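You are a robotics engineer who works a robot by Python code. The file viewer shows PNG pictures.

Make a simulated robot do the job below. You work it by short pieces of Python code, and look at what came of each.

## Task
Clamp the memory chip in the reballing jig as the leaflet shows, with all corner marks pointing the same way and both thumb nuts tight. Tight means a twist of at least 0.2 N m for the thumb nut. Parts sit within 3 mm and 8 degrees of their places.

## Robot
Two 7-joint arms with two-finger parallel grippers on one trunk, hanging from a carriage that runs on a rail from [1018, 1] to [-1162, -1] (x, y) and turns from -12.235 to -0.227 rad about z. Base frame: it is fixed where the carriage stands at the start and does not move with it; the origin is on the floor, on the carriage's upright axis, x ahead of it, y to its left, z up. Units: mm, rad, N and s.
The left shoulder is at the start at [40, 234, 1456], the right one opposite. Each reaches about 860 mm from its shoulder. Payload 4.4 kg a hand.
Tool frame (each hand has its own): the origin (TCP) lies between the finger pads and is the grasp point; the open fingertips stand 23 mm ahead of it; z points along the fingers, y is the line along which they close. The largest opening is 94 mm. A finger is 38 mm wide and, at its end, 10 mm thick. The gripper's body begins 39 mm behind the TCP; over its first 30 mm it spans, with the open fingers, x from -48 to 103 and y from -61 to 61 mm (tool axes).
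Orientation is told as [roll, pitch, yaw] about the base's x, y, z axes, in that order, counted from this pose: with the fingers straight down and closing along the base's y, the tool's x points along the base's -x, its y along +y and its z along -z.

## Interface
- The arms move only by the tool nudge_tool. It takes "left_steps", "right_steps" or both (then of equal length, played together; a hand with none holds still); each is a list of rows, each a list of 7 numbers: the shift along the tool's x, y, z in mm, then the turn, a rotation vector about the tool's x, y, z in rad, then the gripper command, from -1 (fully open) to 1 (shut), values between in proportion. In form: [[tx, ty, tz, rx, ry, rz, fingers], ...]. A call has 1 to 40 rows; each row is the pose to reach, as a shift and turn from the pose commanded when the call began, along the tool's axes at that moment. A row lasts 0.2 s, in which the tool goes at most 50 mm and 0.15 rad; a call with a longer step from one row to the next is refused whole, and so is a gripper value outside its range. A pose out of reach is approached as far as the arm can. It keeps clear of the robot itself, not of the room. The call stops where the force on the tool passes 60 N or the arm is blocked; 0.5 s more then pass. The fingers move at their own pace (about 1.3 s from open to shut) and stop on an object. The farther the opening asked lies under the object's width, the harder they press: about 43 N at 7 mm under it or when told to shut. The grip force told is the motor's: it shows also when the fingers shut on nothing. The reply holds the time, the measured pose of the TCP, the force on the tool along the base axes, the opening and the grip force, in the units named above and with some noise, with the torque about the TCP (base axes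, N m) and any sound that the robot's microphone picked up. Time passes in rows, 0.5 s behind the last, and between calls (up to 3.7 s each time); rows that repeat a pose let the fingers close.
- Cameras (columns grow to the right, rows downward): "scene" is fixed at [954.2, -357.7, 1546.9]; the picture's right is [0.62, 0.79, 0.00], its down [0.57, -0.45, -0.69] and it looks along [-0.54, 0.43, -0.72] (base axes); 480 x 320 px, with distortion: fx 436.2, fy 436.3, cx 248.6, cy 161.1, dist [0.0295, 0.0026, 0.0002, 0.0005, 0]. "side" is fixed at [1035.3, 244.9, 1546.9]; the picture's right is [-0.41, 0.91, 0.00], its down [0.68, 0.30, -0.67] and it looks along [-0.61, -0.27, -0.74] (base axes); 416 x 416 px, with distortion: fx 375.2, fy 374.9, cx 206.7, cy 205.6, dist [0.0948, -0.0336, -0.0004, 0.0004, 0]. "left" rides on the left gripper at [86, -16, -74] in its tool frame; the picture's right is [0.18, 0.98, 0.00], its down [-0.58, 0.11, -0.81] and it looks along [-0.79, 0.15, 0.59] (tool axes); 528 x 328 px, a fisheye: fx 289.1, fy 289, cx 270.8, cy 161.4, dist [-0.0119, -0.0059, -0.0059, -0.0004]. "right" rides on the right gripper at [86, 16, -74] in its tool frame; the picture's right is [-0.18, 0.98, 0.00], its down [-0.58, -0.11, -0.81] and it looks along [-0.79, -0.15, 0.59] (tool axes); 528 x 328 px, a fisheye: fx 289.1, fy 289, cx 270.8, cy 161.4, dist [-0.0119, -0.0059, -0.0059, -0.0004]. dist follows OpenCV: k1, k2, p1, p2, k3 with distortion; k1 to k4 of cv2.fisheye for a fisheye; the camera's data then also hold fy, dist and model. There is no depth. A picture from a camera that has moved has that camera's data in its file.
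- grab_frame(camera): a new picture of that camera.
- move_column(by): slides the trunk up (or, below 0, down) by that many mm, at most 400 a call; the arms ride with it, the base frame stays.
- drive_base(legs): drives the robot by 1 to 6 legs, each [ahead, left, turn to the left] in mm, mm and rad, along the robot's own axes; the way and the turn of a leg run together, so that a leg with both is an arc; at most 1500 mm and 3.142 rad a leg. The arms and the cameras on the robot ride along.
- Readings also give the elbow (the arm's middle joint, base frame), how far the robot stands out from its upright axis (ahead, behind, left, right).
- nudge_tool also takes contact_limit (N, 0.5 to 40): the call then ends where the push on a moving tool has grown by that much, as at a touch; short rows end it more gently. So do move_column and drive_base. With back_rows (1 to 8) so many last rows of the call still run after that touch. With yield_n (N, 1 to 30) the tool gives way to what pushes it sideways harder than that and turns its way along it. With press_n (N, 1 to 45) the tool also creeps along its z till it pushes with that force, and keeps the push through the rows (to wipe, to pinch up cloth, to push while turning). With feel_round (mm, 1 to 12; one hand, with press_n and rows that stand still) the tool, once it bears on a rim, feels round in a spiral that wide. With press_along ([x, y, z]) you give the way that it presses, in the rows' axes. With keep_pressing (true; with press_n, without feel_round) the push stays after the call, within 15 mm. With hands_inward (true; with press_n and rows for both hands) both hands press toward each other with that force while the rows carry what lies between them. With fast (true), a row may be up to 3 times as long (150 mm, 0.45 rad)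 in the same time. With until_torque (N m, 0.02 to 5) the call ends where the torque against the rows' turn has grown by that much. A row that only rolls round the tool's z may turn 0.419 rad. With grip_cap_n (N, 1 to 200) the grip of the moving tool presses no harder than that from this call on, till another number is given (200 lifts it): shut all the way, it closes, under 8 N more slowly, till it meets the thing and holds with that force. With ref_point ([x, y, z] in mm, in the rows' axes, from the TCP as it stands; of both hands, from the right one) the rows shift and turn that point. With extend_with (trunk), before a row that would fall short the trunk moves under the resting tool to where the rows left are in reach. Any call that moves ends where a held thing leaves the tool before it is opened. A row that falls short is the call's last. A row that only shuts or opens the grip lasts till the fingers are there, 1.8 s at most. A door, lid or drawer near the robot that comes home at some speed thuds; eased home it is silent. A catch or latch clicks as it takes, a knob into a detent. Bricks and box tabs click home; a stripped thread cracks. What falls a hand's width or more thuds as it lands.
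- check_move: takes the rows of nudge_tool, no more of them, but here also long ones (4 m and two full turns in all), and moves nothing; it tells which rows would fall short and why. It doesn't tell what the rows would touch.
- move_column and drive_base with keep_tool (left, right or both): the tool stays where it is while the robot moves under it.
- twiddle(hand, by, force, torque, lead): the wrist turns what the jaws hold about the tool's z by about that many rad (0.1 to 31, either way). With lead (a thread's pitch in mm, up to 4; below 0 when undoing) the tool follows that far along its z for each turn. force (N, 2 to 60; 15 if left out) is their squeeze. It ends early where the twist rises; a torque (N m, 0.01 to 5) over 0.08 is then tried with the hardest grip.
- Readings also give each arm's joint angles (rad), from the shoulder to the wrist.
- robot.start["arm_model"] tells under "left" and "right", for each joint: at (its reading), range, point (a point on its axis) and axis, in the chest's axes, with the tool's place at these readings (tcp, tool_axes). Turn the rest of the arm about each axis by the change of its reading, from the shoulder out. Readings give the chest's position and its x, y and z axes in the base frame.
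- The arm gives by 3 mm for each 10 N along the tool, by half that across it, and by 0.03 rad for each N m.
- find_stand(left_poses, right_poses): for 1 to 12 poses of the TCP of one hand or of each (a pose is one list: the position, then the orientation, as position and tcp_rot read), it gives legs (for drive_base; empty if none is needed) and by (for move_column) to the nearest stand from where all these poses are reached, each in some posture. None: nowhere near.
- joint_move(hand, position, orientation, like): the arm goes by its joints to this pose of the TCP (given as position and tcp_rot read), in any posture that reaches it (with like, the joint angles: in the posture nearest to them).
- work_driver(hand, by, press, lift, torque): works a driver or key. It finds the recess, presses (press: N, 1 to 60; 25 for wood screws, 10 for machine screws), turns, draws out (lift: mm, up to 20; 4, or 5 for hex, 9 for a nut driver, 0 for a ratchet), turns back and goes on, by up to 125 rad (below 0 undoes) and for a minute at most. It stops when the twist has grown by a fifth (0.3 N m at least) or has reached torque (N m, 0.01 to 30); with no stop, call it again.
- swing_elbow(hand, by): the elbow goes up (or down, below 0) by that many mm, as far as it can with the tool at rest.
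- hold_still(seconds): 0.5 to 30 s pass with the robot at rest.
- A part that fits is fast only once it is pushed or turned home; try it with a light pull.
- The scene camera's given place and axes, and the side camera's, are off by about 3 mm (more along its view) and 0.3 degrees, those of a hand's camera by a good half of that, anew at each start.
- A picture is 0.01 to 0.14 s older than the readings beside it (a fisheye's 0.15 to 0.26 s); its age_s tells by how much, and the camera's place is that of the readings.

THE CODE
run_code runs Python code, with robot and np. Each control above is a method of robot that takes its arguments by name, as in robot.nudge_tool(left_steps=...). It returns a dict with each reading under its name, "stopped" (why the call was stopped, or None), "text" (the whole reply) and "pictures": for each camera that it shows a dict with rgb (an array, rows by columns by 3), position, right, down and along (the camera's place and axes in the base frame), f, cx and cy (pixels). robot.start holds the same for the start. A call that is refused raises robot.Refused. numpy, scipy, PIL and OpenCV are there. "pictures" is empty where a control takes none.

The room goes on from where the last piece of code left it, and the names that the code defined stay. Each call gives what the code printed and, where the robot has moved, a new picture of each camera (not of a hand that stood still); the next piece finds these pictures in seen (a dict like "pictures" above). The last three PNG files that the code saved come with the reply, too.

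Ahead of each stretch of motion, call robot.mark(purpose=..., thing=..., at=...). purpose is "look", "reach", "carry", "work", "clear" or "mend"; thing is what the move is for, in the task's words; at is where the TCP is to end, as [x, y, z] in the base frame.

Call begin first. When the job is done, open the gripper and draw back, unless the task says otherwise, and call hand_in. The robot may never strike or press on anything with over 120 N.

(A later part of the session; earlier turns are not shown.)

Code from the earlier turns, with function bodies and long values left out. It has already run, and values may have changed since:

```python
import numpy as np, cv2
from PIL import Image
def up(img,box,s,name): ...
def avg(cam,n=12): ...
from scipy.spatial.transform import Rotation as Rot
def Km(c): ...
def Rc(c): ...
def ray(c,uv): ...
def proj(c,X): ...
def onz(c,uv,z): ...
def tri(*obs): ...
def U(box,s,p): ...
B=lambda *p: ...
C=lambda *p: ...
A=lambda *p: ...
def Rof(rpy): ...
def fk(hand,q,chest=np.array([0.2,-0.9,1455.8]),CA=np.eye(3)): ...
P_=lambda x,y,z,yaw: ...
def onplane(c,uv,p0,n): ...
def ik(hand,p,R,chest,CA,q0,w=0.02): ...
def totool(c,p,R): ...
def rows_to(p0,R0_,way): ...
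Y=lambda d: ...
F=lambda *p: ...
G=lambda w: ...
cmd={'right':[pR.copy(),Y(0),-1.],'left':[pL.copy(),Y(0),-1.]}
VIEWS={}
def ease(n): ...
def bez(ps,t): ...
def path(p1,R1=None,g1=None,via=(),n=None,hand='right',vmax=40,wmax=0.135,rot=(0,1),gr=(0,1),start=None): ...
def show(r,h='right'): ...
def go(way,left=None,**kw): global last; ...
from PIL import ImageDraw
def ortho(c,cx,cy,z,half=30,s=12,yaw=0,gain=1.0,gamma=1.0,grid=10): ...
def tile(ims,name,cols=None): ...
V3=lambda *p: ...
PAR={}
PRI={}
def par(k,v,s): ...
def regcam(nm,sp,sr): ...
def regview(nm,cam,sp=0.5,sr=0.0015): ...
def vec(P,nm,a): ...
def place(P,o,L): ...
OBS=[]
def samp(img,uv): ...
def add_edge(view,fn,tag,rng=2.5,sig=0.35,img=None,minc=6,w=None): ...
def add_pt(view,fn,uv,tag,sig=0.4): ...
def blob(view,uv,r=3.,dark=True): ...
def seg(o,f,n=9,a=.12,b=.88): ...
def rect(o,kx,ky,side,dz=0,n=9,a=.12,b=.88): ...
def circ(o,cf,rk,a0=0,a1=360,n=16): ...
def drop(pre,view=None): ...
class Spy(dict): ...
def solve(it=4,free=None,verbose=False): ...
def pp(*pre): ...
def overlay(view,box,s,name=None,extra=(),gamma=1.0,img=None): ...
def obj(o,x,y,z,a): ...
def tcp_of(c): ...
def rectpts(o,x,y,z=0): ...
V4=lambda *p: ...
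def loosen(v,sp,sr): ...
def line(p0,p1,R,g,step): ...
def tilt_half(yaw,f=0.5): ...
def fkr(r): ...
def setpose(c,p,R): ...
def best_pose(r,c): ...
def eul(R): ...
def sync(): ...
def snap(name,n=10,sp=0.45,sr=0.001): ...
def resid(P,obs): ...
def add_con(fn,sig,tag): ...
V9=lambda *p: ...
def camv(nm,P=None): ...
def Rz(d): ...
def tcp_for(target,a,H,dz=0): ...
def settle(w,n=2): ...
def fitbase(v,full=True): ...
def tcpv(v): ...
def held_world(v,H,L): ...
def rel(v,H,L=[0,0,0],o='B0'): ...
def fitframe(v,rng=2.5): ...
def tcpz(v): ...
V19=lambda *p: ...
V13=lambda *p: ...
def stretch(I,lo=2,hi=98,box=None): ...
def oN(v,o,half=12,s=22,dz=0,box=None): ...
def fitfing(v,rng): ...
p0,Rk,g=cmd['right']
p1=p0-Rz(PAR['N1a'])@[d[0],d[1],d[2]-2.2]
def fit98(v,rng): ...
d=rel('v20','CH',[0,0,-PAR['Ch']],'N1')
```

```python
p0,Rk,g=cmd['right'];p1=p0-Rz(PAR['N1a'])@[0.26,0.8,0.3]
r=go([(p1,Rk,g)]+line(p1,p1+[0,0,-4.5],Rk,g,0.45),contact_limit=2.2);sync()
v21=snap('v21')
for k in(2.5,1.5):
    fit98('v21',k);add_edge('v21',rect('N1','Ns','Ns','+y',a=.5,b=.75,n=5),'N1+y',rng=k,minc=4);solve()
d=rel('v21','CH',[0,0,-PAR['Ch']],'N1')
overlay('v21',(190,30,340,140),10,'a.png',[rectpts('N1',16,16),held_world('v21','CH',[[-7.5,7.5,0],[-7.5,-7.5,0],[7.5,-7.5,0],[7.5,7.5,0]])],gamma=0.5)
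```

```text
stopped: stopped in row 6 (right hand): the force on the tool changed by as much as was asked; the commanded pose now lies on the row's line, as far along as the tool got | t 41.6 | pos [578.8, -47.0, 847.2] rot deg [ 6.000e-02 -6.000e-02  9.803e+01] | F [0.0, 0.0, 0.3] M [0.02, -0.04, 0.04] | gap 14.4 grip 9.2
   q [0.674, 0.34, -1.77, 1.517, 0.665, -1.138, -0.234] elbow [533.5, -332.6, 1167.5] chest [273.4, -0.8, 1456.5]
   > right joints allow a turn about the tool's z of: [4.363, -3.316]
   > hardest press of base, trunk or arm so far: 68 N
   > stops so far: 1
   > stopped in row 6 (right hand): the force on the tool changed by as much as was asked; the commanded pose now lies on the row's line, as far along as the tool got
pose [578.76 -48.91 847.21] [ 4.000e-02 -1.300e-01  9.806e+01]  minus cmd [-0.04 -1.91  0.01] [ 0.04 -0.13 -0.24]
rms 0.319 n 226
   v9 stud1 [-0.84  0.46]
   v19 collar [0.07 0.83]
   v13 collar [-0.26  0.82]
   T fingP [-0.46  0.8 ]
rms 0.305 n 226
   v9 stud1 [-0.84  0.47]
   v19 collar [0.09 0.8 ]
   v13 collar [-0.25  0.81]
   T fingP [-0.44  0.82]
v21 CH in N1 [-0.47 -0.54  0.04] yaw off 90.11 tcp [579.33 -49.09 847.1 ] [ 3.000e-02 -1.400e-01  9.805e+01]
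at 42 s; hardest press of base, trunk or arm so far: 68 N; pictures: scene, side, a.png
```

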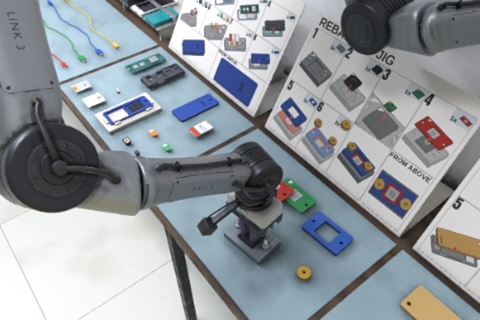

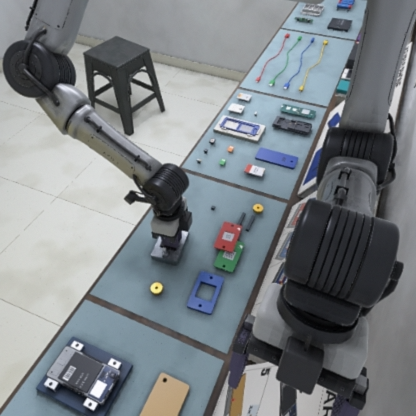

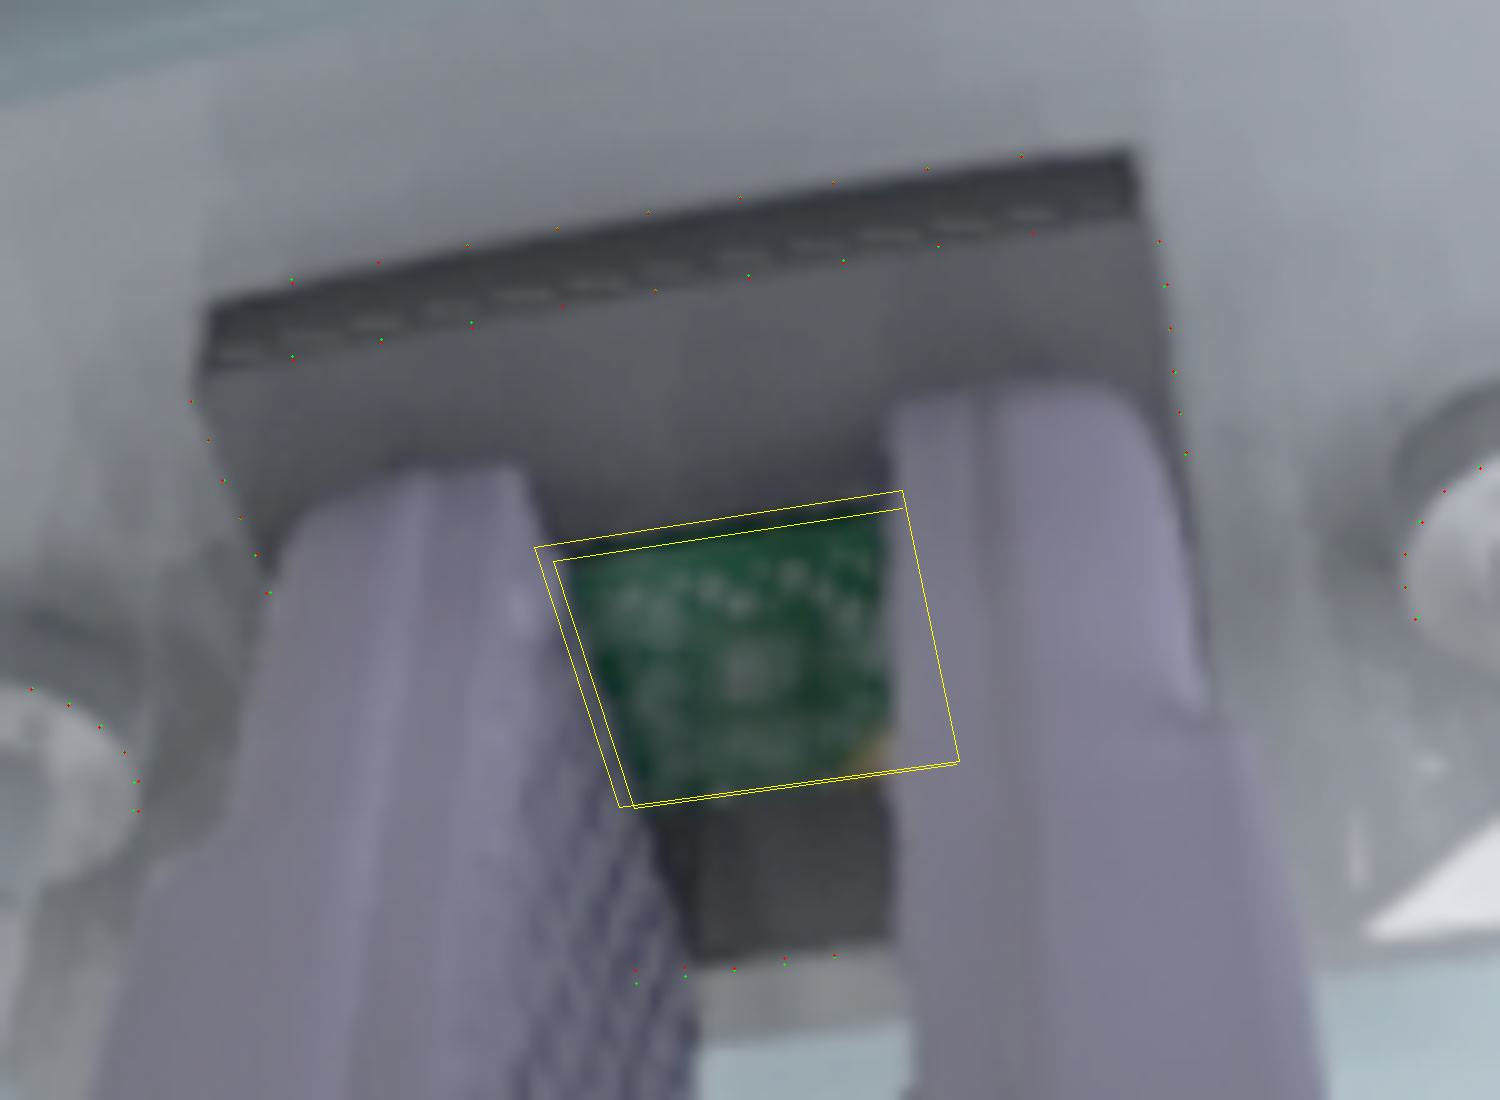

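```python
p0,Rk,g=cmd['right'];p1=p0+Rz(PAR['N1a'])@[0.4,0.45,0.2]
r=go([(p1,Rk,g)]*3);sync()
v22=snap('v22')
for k in(2.5,1.5):
    fit98('v22',k);add_edge('v22',rect('N1','Ns','Ns','+y',a=.45,b=.65,n=5),'N1+y',rng=k,minc=4);solve()
d=rel('v21','CH',[0,0,-PAR['Ch']],'N1');d=rel('v22','CH',[0,0,-PAR['Ch']],'N1')
overlay('v22',(190,30,340,140),10,'a.png',[rectpts('N1',16,16),held_world('v22','CH',[[-7.5,7.5,0],[-7.5,-7.5,0],[7.5,-7.5,0],[7.5,7.5,0]])],gamma=0.5)
```

```text
stopped: None | t 42.2 | pos [580.4, -47.0, 849.4] rot deg [ 6.000e-02 -6.000e-02  9.792e+01] | F [0.0, 0.0, 0.2] M [0.02, 0.01, 0.01] | gap 14.4 grip 8.7
   q [0.675, 0.339, -1.77, 1.518, 0.667, -1.14, -0.234] elbow [534.5, -331.3, 1168.7] chest [273.4, -0.8, 1456.5]
   > right joints allow a turn about the tool's z of: [4.363, -3.316]
   > hardest press of base, trunk or arm so far: 68 N
   > stops so far: 1
pose [579.97 -47.99 848.88] [ 0.1  -0.13 98.  ]  minus cmd [ 0.83 -1.49  1.48] [ 0.1  -0.13 -0.3 ]
rms 0.324 n 235
   sc N0mark [-0.29  0.81]
   v9 stud1 [-0.84  0.46]
   v19 collar [0.13 0.92]
   v13 collar [-0.25  0.87]
   T fingP [-0.46  0.81]
   v22 N1-y [-1.89  0.28]
rms 0.304 n 235
   v9 stud1 [-0.83  0.46]
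   v19 collar [0.14 0.88]
   v13 collar [-0.26  0.85]
   T fingP [-0.44  0.84]
v21 CH in N1 [-0.47 -0.55  0.1 ] yaw off 90.08 tcp [579.33 -49.04 847.21] [ 3.000e-02 -1.400e-01  9.805e+01]
v22 CH in N1 [0.15 0.13 1.15] yaw off 90.04 tcp [579.88 -48.26 848.25] [ 0.11 -0.13 98.01]
at 42 s; hardest press of base, trunk or arm so far: 68 N; pictures: scene, side, a.png
```

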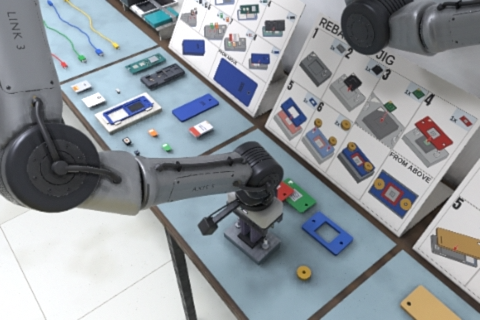

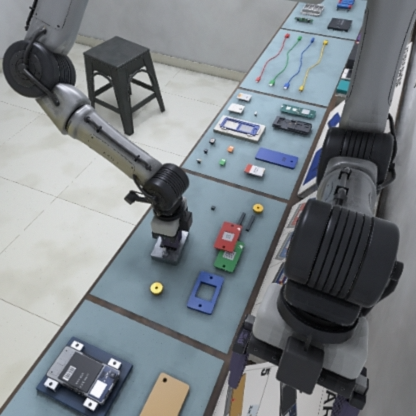

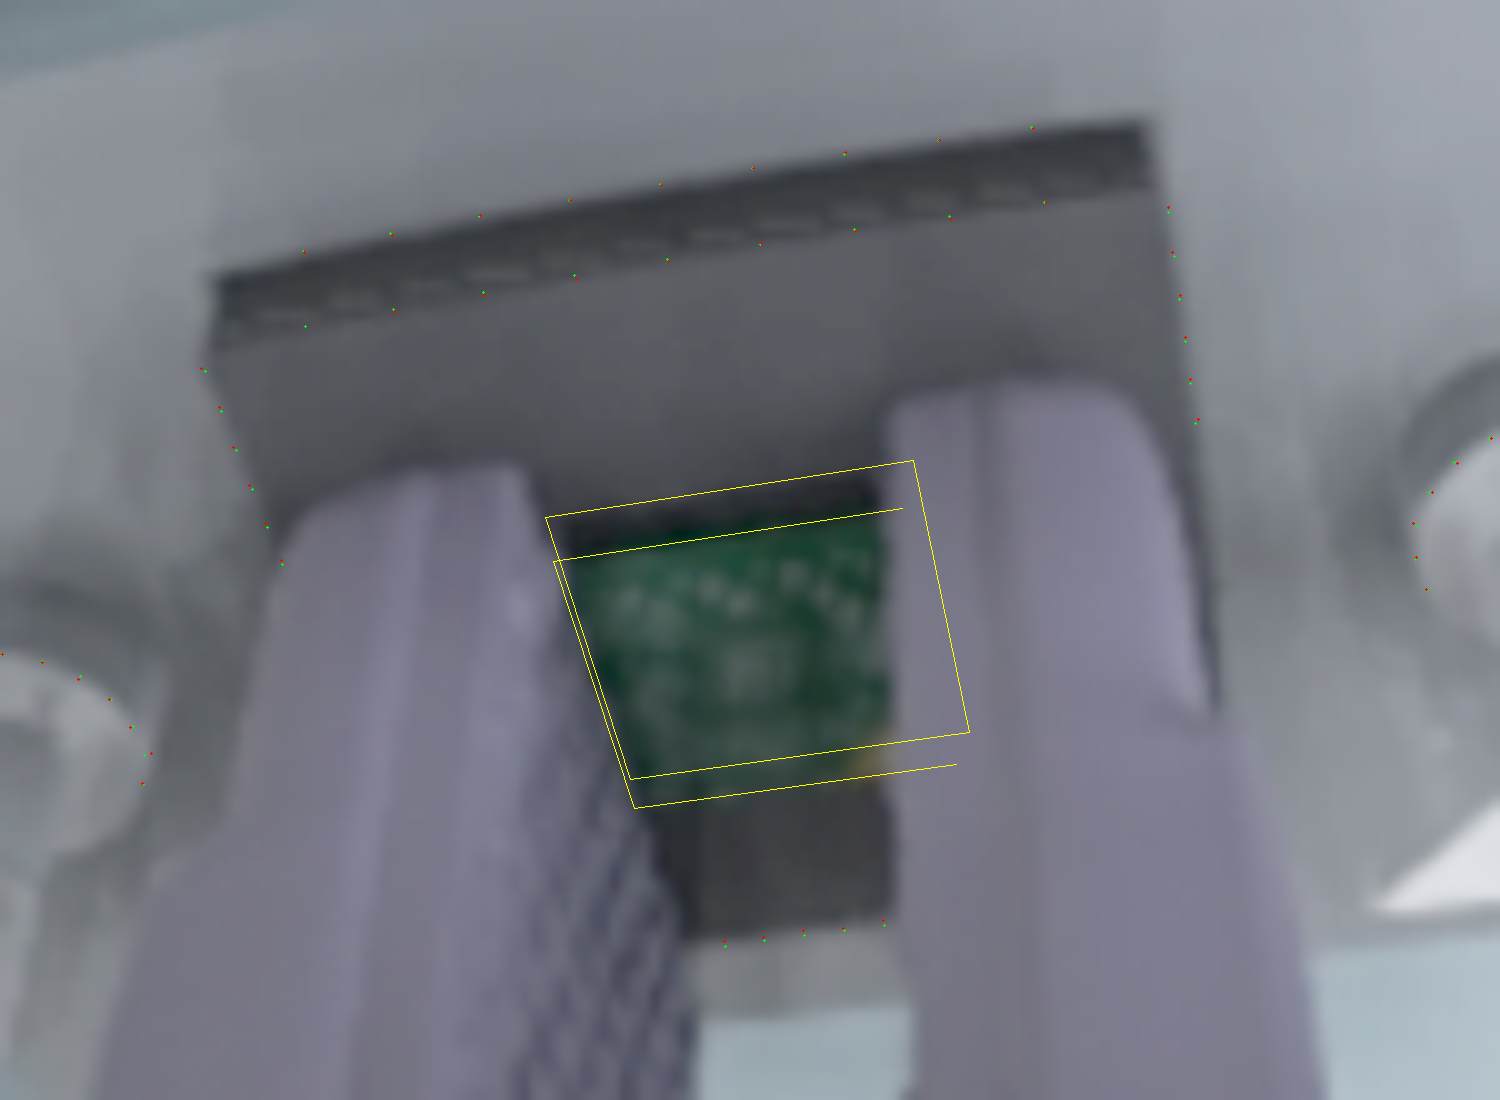

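```python
p0,Rk,g=cmd['right'];p1=p0+[0,0,-0.8]
r=go([(p1,Rk,g)]*3);sync()
v23=snap('v23')
def fitchipview(v):
    for k in(3,1.5,1.5):
        fit98(v,k);add_edge(v,rect('N1','Ns','Ns','+y',a=.45,b=.62,n=5),'N1+y',rng=k,minc=4);solve()
fitchipview('v23')
for v in('v21','v22','v23'): d=rel(v,'CH',[0,0,-PAR['Ch']],'N1')
overlay('v23',(190,30,340,140),10,'a.png',[rectpts('N1',16,16),held_world('v23','CH',[[-7.5,7.5,0],[-7.5,-7.5,0],[7.5,-7.5,0],[7.5,7.5,0]])],gamma=0.5)
```

```text
stopped: None | t 42.9 | pos [579.9, -47.0, 847.3] rot deg [ 6.000e-02 -6.000e-02  9.803e+01] | F [0.1, 0.0, 0.2] M [-0.03, -0.04, 0.02] | gap 14.4 grip 8.4
   q [0.674, 0.337, -1.77, 1.515, 0.667, -1.138, -0.234] elbow [536.4, -330.9, 1167.0] chest [273.4, -0.8, 1456.5]
   > right joints allow a turn about the tool's z of: [4.363, -3.316]
   > hardest press of base, trunk or arm so far: 68 N
   > stops so far: 1
pose [579.63 -48.18 848.03] [ 3.000e-02 -1.400e-01  9.805e+01]  minus cmd [ 0.5  -1.68  1.43] [ 0.03 -0.14 -0.25]
rms 0.316 n 244
   sc N0mark [-0.27  0.82]
   v9 stud1 [-0.84  0.44]
   v19 collar [0.16 0.94]
   v13 collar [-0.26  0.88]
   v13 collar [0.03 0.82]
   T fingP [-0.41  0.89]
   v23 N1-y [-1.85  0.24]
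rms 0.302 n 244
   v9 stud1 [-0.83  0.45]
   v19 collar [0.17 0.92]
   v13 collar [-0.26  0.87]
   v13 collar [0.01 0.81]
   T fingP [-0.39  0.93]
rms 0.301 n 244
   v9 stud1 [-0.83  0.45]
   v19 collar [0.17 0.92]
   v13 collar [-0.26  0.87]
   v13 collar [0.01 0.81]
   T fingP [-0.39  0.93]
v21 CH in N1 [-0.47 -0.57  0.13] yaw off 90.05 tcp [579.26 -49.01 847.31] [ 3.000e-02 -1.500e-01  9.805e+01]
v22 CH in N1 [0.15 0.11 1.18] yaw off 90.01 tcp [579.82 -48.23 848.35] [ 0.11 -0.13 98.01]
v23 CH in N1 [0.27 0.07 0.2 ] yaw off 90.04 tcp [579.91 -48.27 847.37] [ 4.000e-02 -1.400e-01  9.804e+01]
at 43 s; hardest press of base, trunk or arm so far: 68 N; pictures: scene, side, a.png
```

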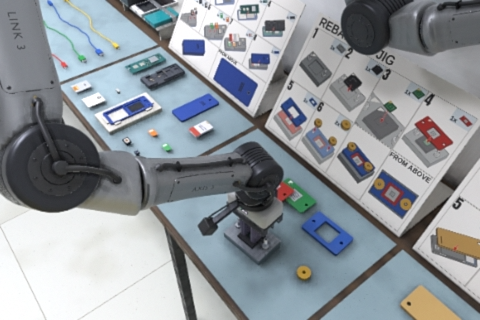

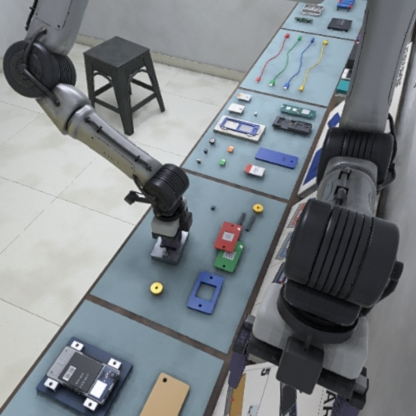

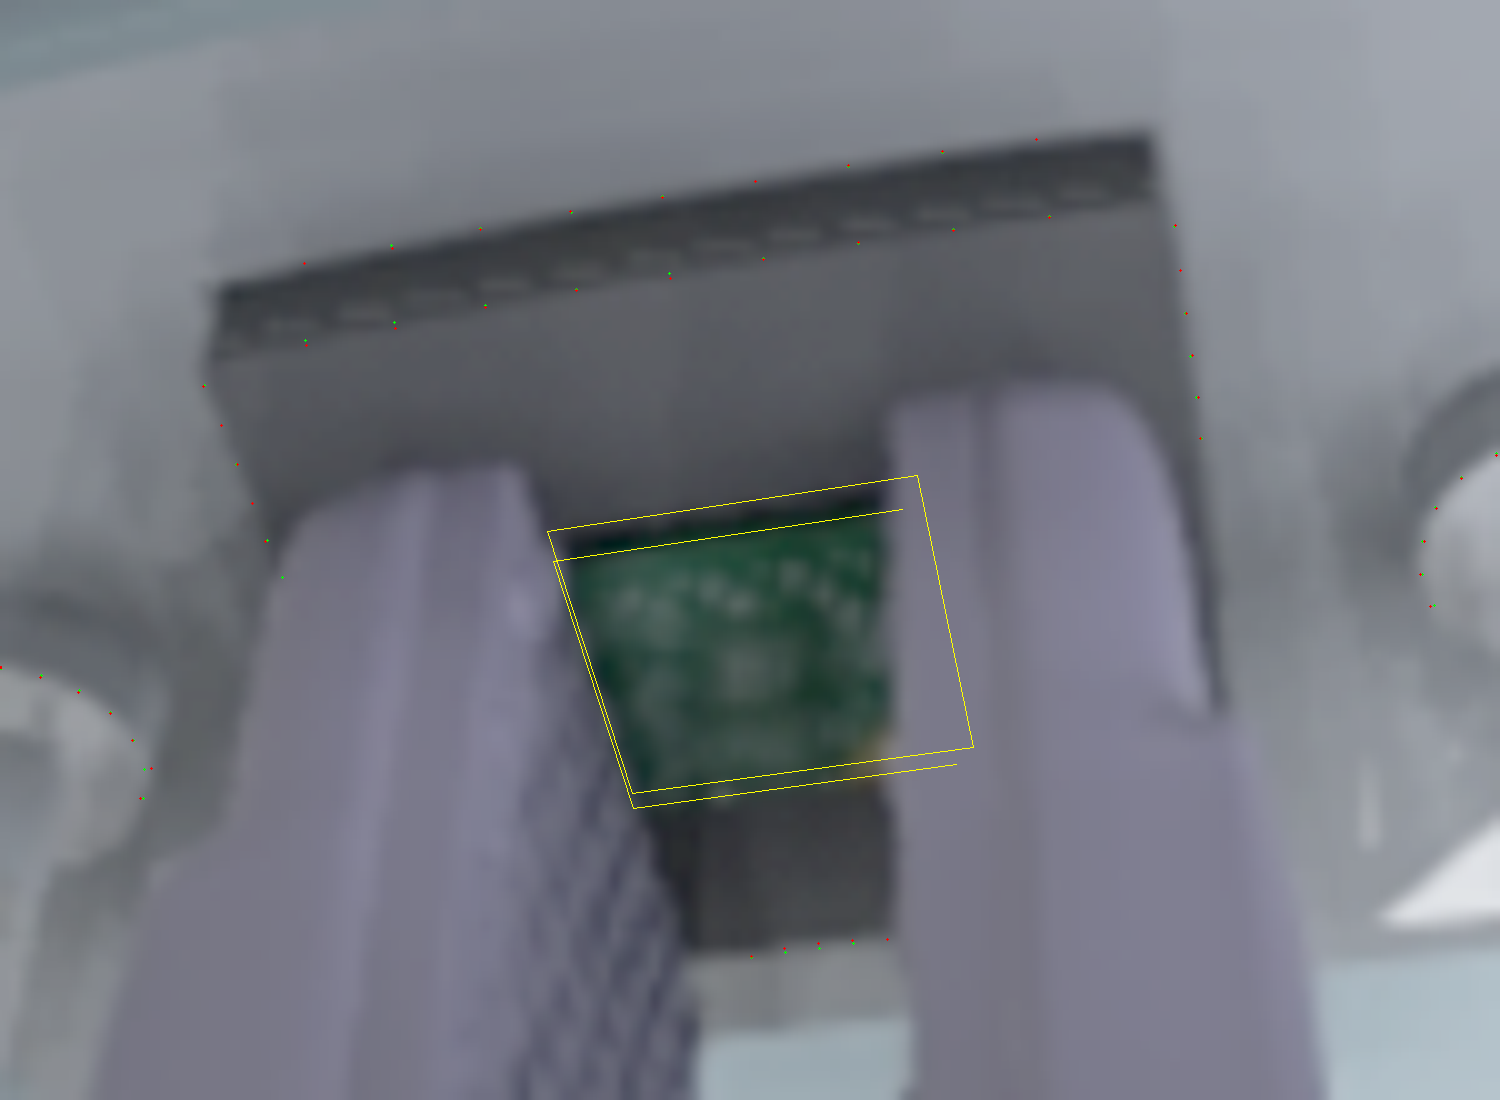

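```python
p0,Rk,g=cmd['right']
robot.mark(purpose='clear',thing='memory chip',at=[579.9,-48.3,870])
r=go([(p0,Rk,G(25))]*2);sync()
v24=snap('v24');fitchipview('v24')
overlay('v24',(190,30,340,140),10,'a.png',[rectpts('N1',16,16)],gamma=0.6)
oN('v24','N1',12,30).save('b.png')
```

```text
stopped: None | t 43.9 | pos [579.9, -47.0, 847.3] rot deg [ 0.11 -0.23 98.2 ] | F [-0.4, 0.3, 0.1] M [0.03, 0.0, 0.0] | gap 25.6 grip 0.1
   q [0.674, 0.337, -1.77, 1.515, 0.667, -1.138, -0.237] elbow [536.4, -330.9, 1167.0] chest [273.4, -0.7, 1456.5]
   > right joints allow a turn about the tool's z of: [4.363, -3.316]
   > hardest press of base, trunk or arm so far: 68 N
   > stops so far: 1
pose [579.33 -47.79 847.42] [ 6.000e-02 -2.000e-01  9.823e+01]  minus cmd [ 0.2  -1.29  0.82] [ 0.06 -0.2  -0.07]
rms 0.31 n 252
   sc N0mark [-0.22  0.8 ]
   v9 stud1 [-0.84  0.44]
   v10 B0col [0.7  0.22]
   v19 collar [0.22 0.93]
   v13 collar [-0.27  0.85]
   v13 collar [-0.01  0.81]
   T fingP [-0.31  1.04]
   v24 N1+x [-1.51  0.11]
rms 0.3 n 252
   v9 stud1 [-0.84  0.44]
   v10 B0col [0.71 0.21]
   v19 collar [0.21 0.94]
   v13 collar [-0.27  0.87]
   v13 collar [-0.    0.85]
   T fingP [-0.3   1.07]
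rms 0.3 n 252
   v9 stud1 [-0.84  0.44]
   v10 B0col [0.71 0.21]
   v19 collar [0.21 0.93]
   v13 collar [-0.27  0.87]
   v13 collar [-0.    0.85]
   T fingP [-0.3   1.07]
at 44 s; hardest press of base, trunk or arm so far: 68 N; pictures: scene, right, side, a.png, b.png
```

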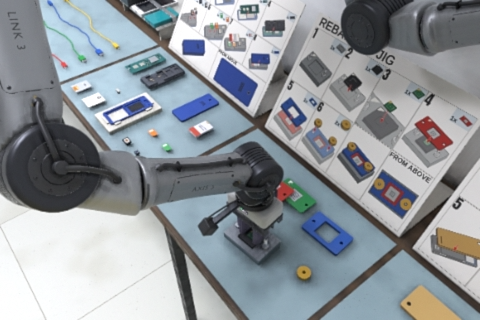

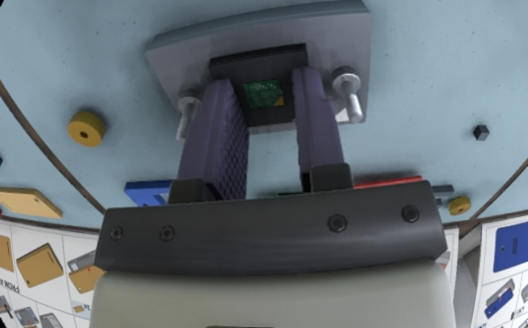

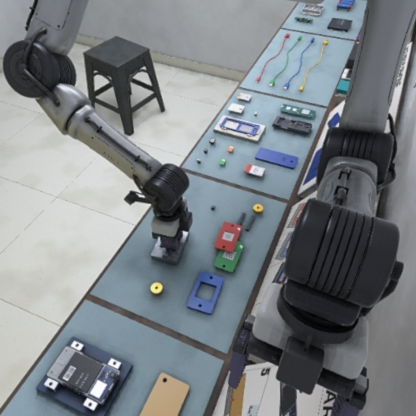

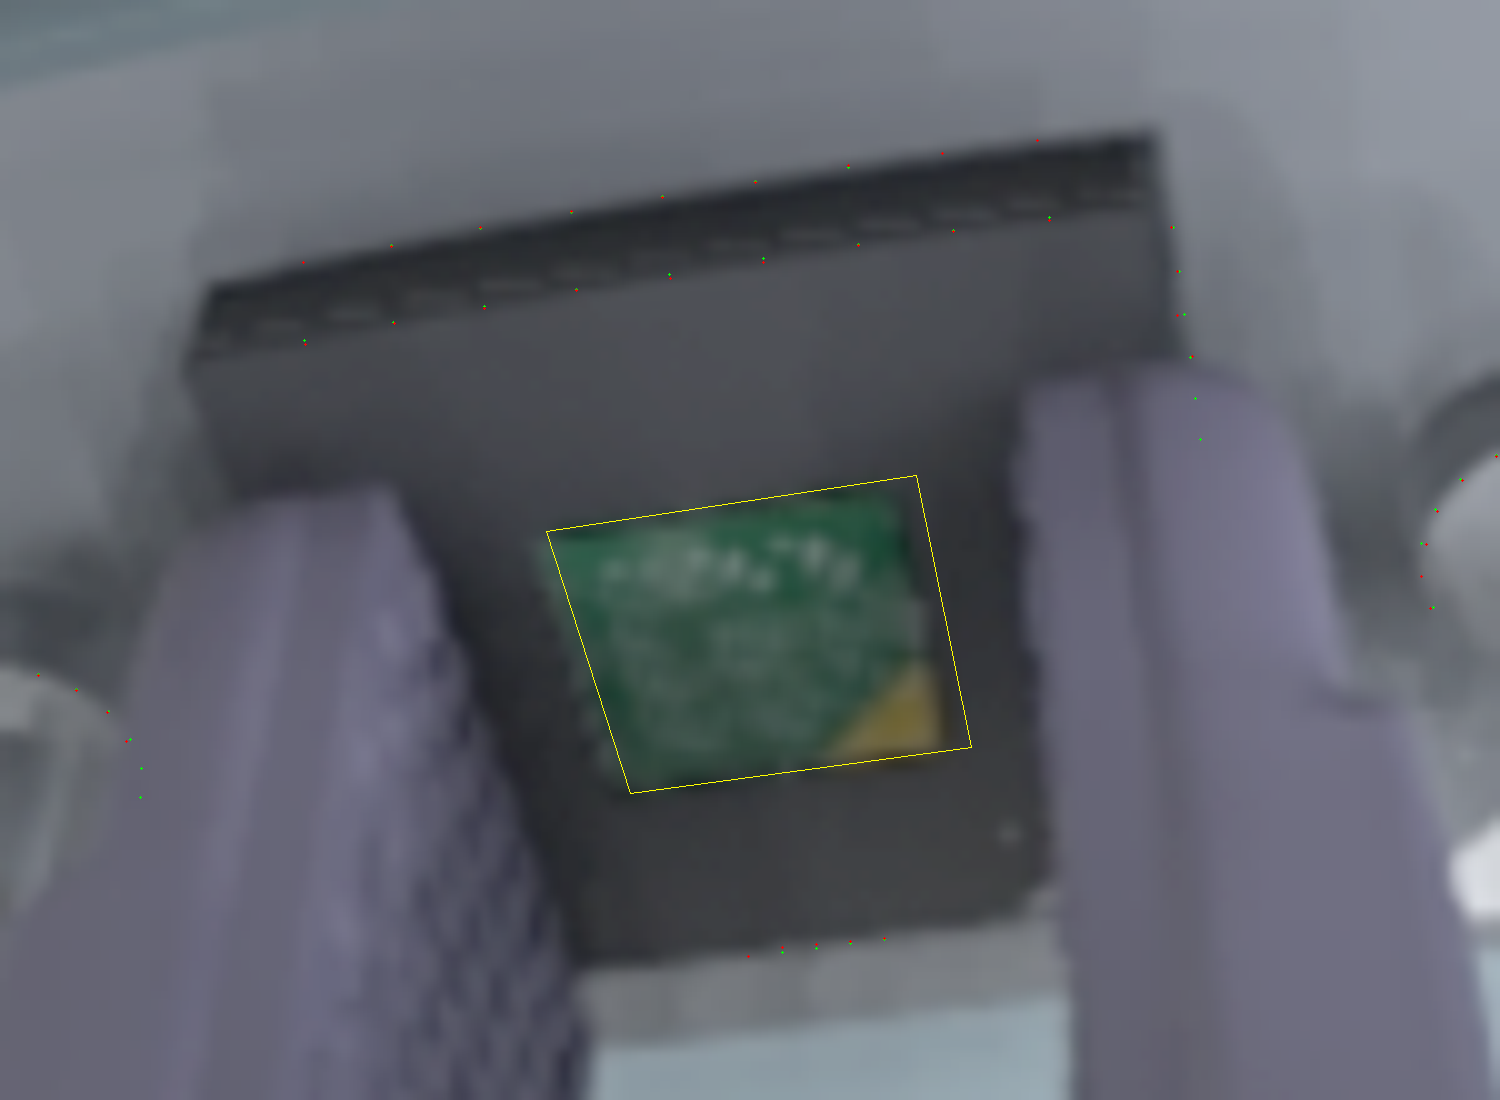

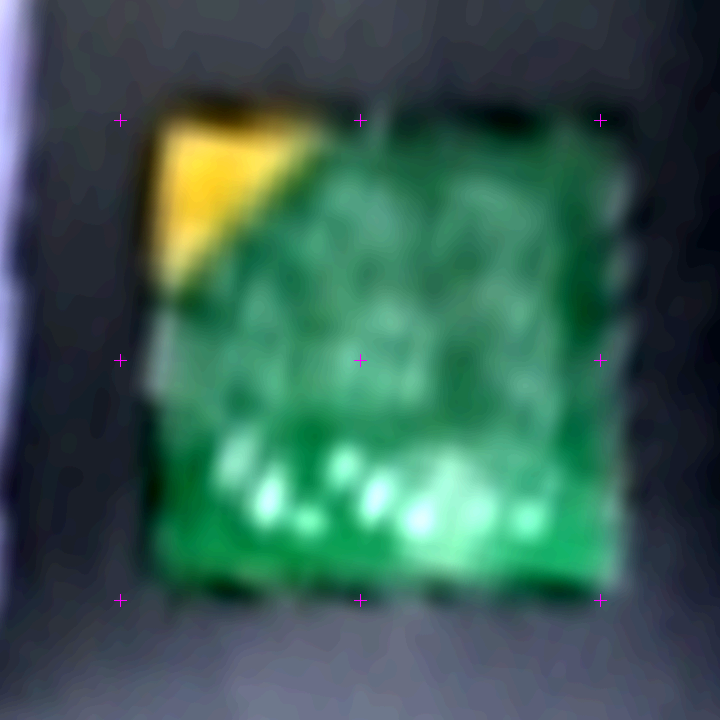

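```python
drop('N1','v24')
obj('N2',PAR['N1x']+.7,PAR['N1y'],PAR['N1z'],PAR['N1a']);add_con(lambda P:P['N2z']-P['N1z'],0.05,'kN2')
obj('C2',PAR['N1x']+.9,PAR['N1y']+.2,PAR['N1z'],PAR['N1a']);par('C2rx',0,5);par('C2ry',0,5)
for k in(2,1.5):
    drop('N2');drop('C2');v='v24'
    add_edge(v,rect('N2','Ns','Ns','+x',a=.02,b=.17,n=5),'N2+x',rng=k,minc=3);add_edge(v,rect('N2','Ns','Ns','-x',a=.02,b=.17,n=5),'N2-x',rng=k,minc=3)
    add_edge(v,rect('N2','Ns','Ns','-y'),'N2-y',rng=1.2,minc=3);add_edge(v,rect('N2','Ns','Ns','+y',a=.3,b=.8),'N2+y',rng=k)
    for s,a,b in(('+x',.1,.9),('-x',.1,.9),('+y',.1,.9),('-y',.1,.9)): add_edge(v,rect('C2','Cs','Cs',s,a=a,b=b),'C2'+s,rng=k,w=[0,1,0],minc=2)
    solve()
pp('N1','N2','C2','B0')
obj('R0',503,66,813.5,4.7);par('R0rx',0,3);par('R0ry',-2.8,3);par('RL',86,4);par('RW',48,3);par('Rh',3,1);par('Rr',3.3,.5)
tile([ortho(camv(v),503,66,813.5,65,4.1,yaw=4.7) for v in('v9','v10','v12','v19','sc','sd')],'a.png',3)
tile([overlay('v19',(300,140,480,215),8,gamma=0.8),overlay('v12',(420,0,528,110),6)],'b.png',1)
```

```text
rms 0.304 n 258
   sc N0mark [-0.22  0.81]
   v9 stud1 [-0.83  0.44]
   v10 B0col [0.71 0.22]
   v19 collar [0.19 0.93]
   v13 collar [-0.26  0.86]
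   T fingP [-0.3   1.05]
   v24 N2-x [0.84 0.3 ]
rms 0.305 n 258
   sc N0mark [-0.22  0.81]
   v9 stud1 [-0.83  0.44]
   v10 B0col [0.71 0.22]
   v19 collar [0.2  0.93]
   v13 collar [-0.26  0.86]
   T fingP [-0.3   1.05]
   v24 N2-x [0.86 0.28]
B0x=580.88(0.17) B0y=-54.01(0.17) B0z=817.95(0.34) B0a=7.94(0.10) N1x=580.44(0.17) N1y=-54.31(0.19) N1z=823.73(0.34) N1a=8.00(0.20) N2x=580.96(0.25) N2y=-54.20(0.23) N2z=823.74(0.34) N2a=7.96(0.56) C2x=581.18(0.19) C2y=-57.75(0.83) C2z=828.09(0.99) C2a=7.21(0.87) C2rx=-3.08(0.91) C2ry=-0.92(1.61)
at 44 s; hardest press of base, trunk or arm so far: 68 N; pictures: a.png, b.png
```

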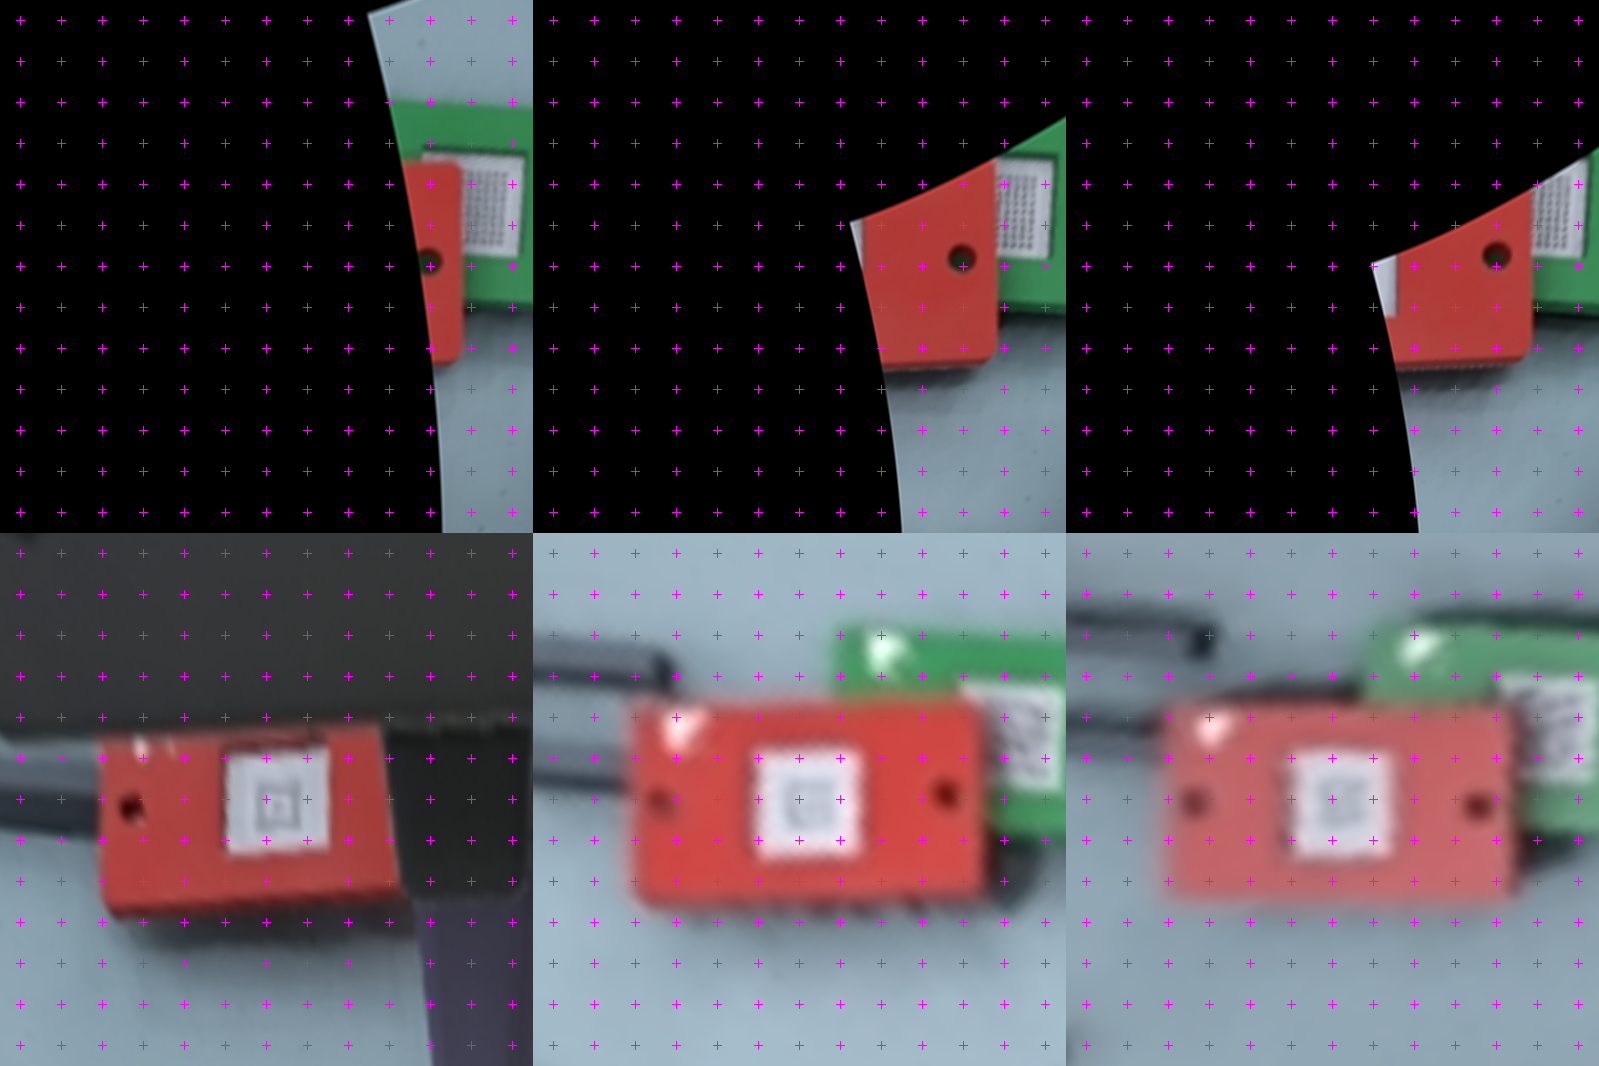

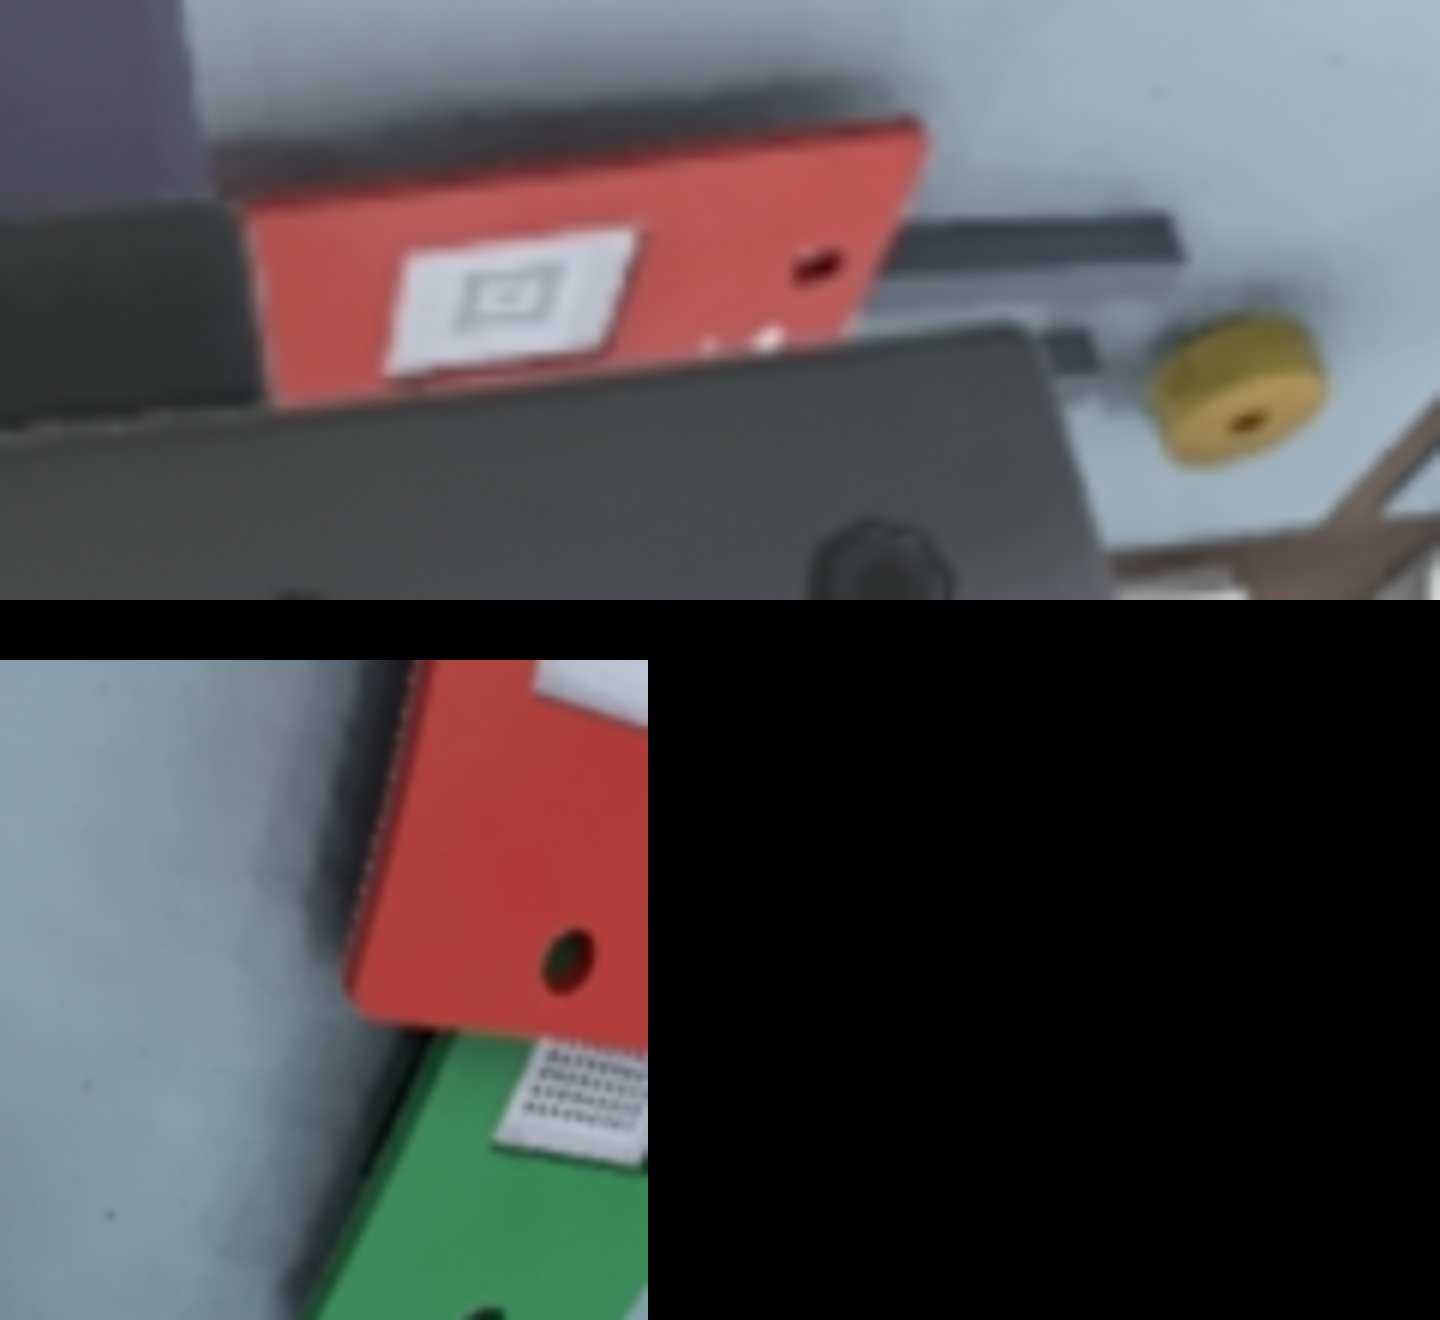

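```python
red=[1,-.6,-.6]
for v,u,sg,r_ in(('sc',B(608,282),-1,2.4),('sc',B(747,385),1,2.4),('sd',C(512,278),-1,2.4),('sd',C(469,384),1,2.4),('v12',U((420,0),6,(568,301)),1,6),('v10',(505,40),1,6),('v19',U((300,140),8,(817,268)),-1,3.5)):
    add_pt(v,lambda P,sg=sg:place(P,'R0',[sg*P['S'],0,0]),blob(v,u,r_),'Rhole',0.35)
add_pt('v19',lambda P:place(P,'nA',[0,0,0]),blob('v19',U((300,140),8,(1247,422)),2.6),'nAhole',0.3)
solve()
for k in(2.5,1.5):
    drop('R0')
    for v in('sc','sd'):
        for s in('+y','-x'): add_edge(v,rect('R0','RL','RW',s,a=.12,b=.5 if s=='+y' else .4),'R0'+s,rng=1.5,w=red)
    add_edge('v19',rect('R0','RL','RW','-x',a=.12,b=.6),'R0-x',rng=k,w=red)
    add_edge('v19',rect('R0','RL','RW','-y',a=.1,b=.7),'R0-y',rng=1.2,w=[1,1,1])
    add_edge('v19',rect('R0','RL','RW','-y',a=.1,b=.7,dz=lambda P:-P['Rh']),'R0-yb',rng=1.2,w=red)
    add_edge('v9',rect('R0','RL','RW','+x'),'R0+x',rng=k,w=red)
    add_edge('v9',rect('R0','RL','RW','+y',a=.85,b=.94,n=4),'R0+y',rng=k,w=red)
    for v in('v10','v12'):
        add_edge(v,rect('R0','RL','RW','+x',a=.12,b=.6),'R0+x',rng=k,w=red)
        add_edge(v,rect('R0','RL','RW','-y',a=.65,b=.93),'R0-y',rng=1.2,w=[1,0,0])
        add_edge(v,circ('R0',lambda P:[P['S'],0,0],'Rr'),'R0h',rng=k,w=[1,0,0])
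    solve()
pp('R','G0','nA')
Rr=Rot.from_euler('xyz',[PAR['R0rx'],PAR['R0ry'],PAR['R0a']],degrees=True)
print(np.round(rectpts('R0',PAR['RL'],PAR['RW']),1))
tile([overlay('v19',(300,140,480,215),8,gamma=0.8),overlay('v12',(420,0,528,110),6)],'b.png',1)
```

```text
rms 0.303 n 266
   v9 stud1 [-0.85  0.43]
   v10 B0col [0.73 0.21]
   v19 collar [0.18 0.94]
   v13 collar [-0.26  0.86]
   v13 collar [0.01 0.8 ]
   T fingP [-0.3   1.06]
   v24 N2-x [0.86 0.28]
rms 0.298 n 281
   v9 stud1 [-0.83  0.49]
   v10 B0col [0.75 0.21]
   v19 collar [0.19 0.92]
   v13 collar [-0.27  0.86]
   T fingP [-0.27  1.08]
   v24 N2-x [0.86 0.28]
rms 0.298 n 281
   v9 stud1 [-0.84  0.5 ]
   v10 B0col [0.75 0.21]
   v19 collar [0.19 0.92]
   v13 collar [-0.27  0.86]
   T fingP [-0.27  1.08]
   v24 N2-x [0.86 0.28]
nAx=388.23(0.72) nAy=101.90(0.71) nAz=815.41(0.67) nAa=0.00(20.00) G0x=587.67(0.32) G0y=87.78(0.39) G0z=812.33(0.46) G0a=0.00(20.00) R0x=505.34(0.29) R0y=65.35(0.33) R0z=814.42(0.40) R0a=4.51(0.36) R0rx=-1.53(0.65) R0ry=-3.11(0.37) RL=87.91(0.29) RW=49.39(0.53) Rh=1.84(0.24) Rr=3.26(0.10)
[[547.2  93.4 816.1]
 [459.7  86.5 811.4]
 [463.5  37.3 812.7]
 [551.   44.2 817.5]
 [547.2  93.4 816.1]]
at 44 s; hardest press of base, trunk or arm so far: 68 N; pictures: b.png
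```

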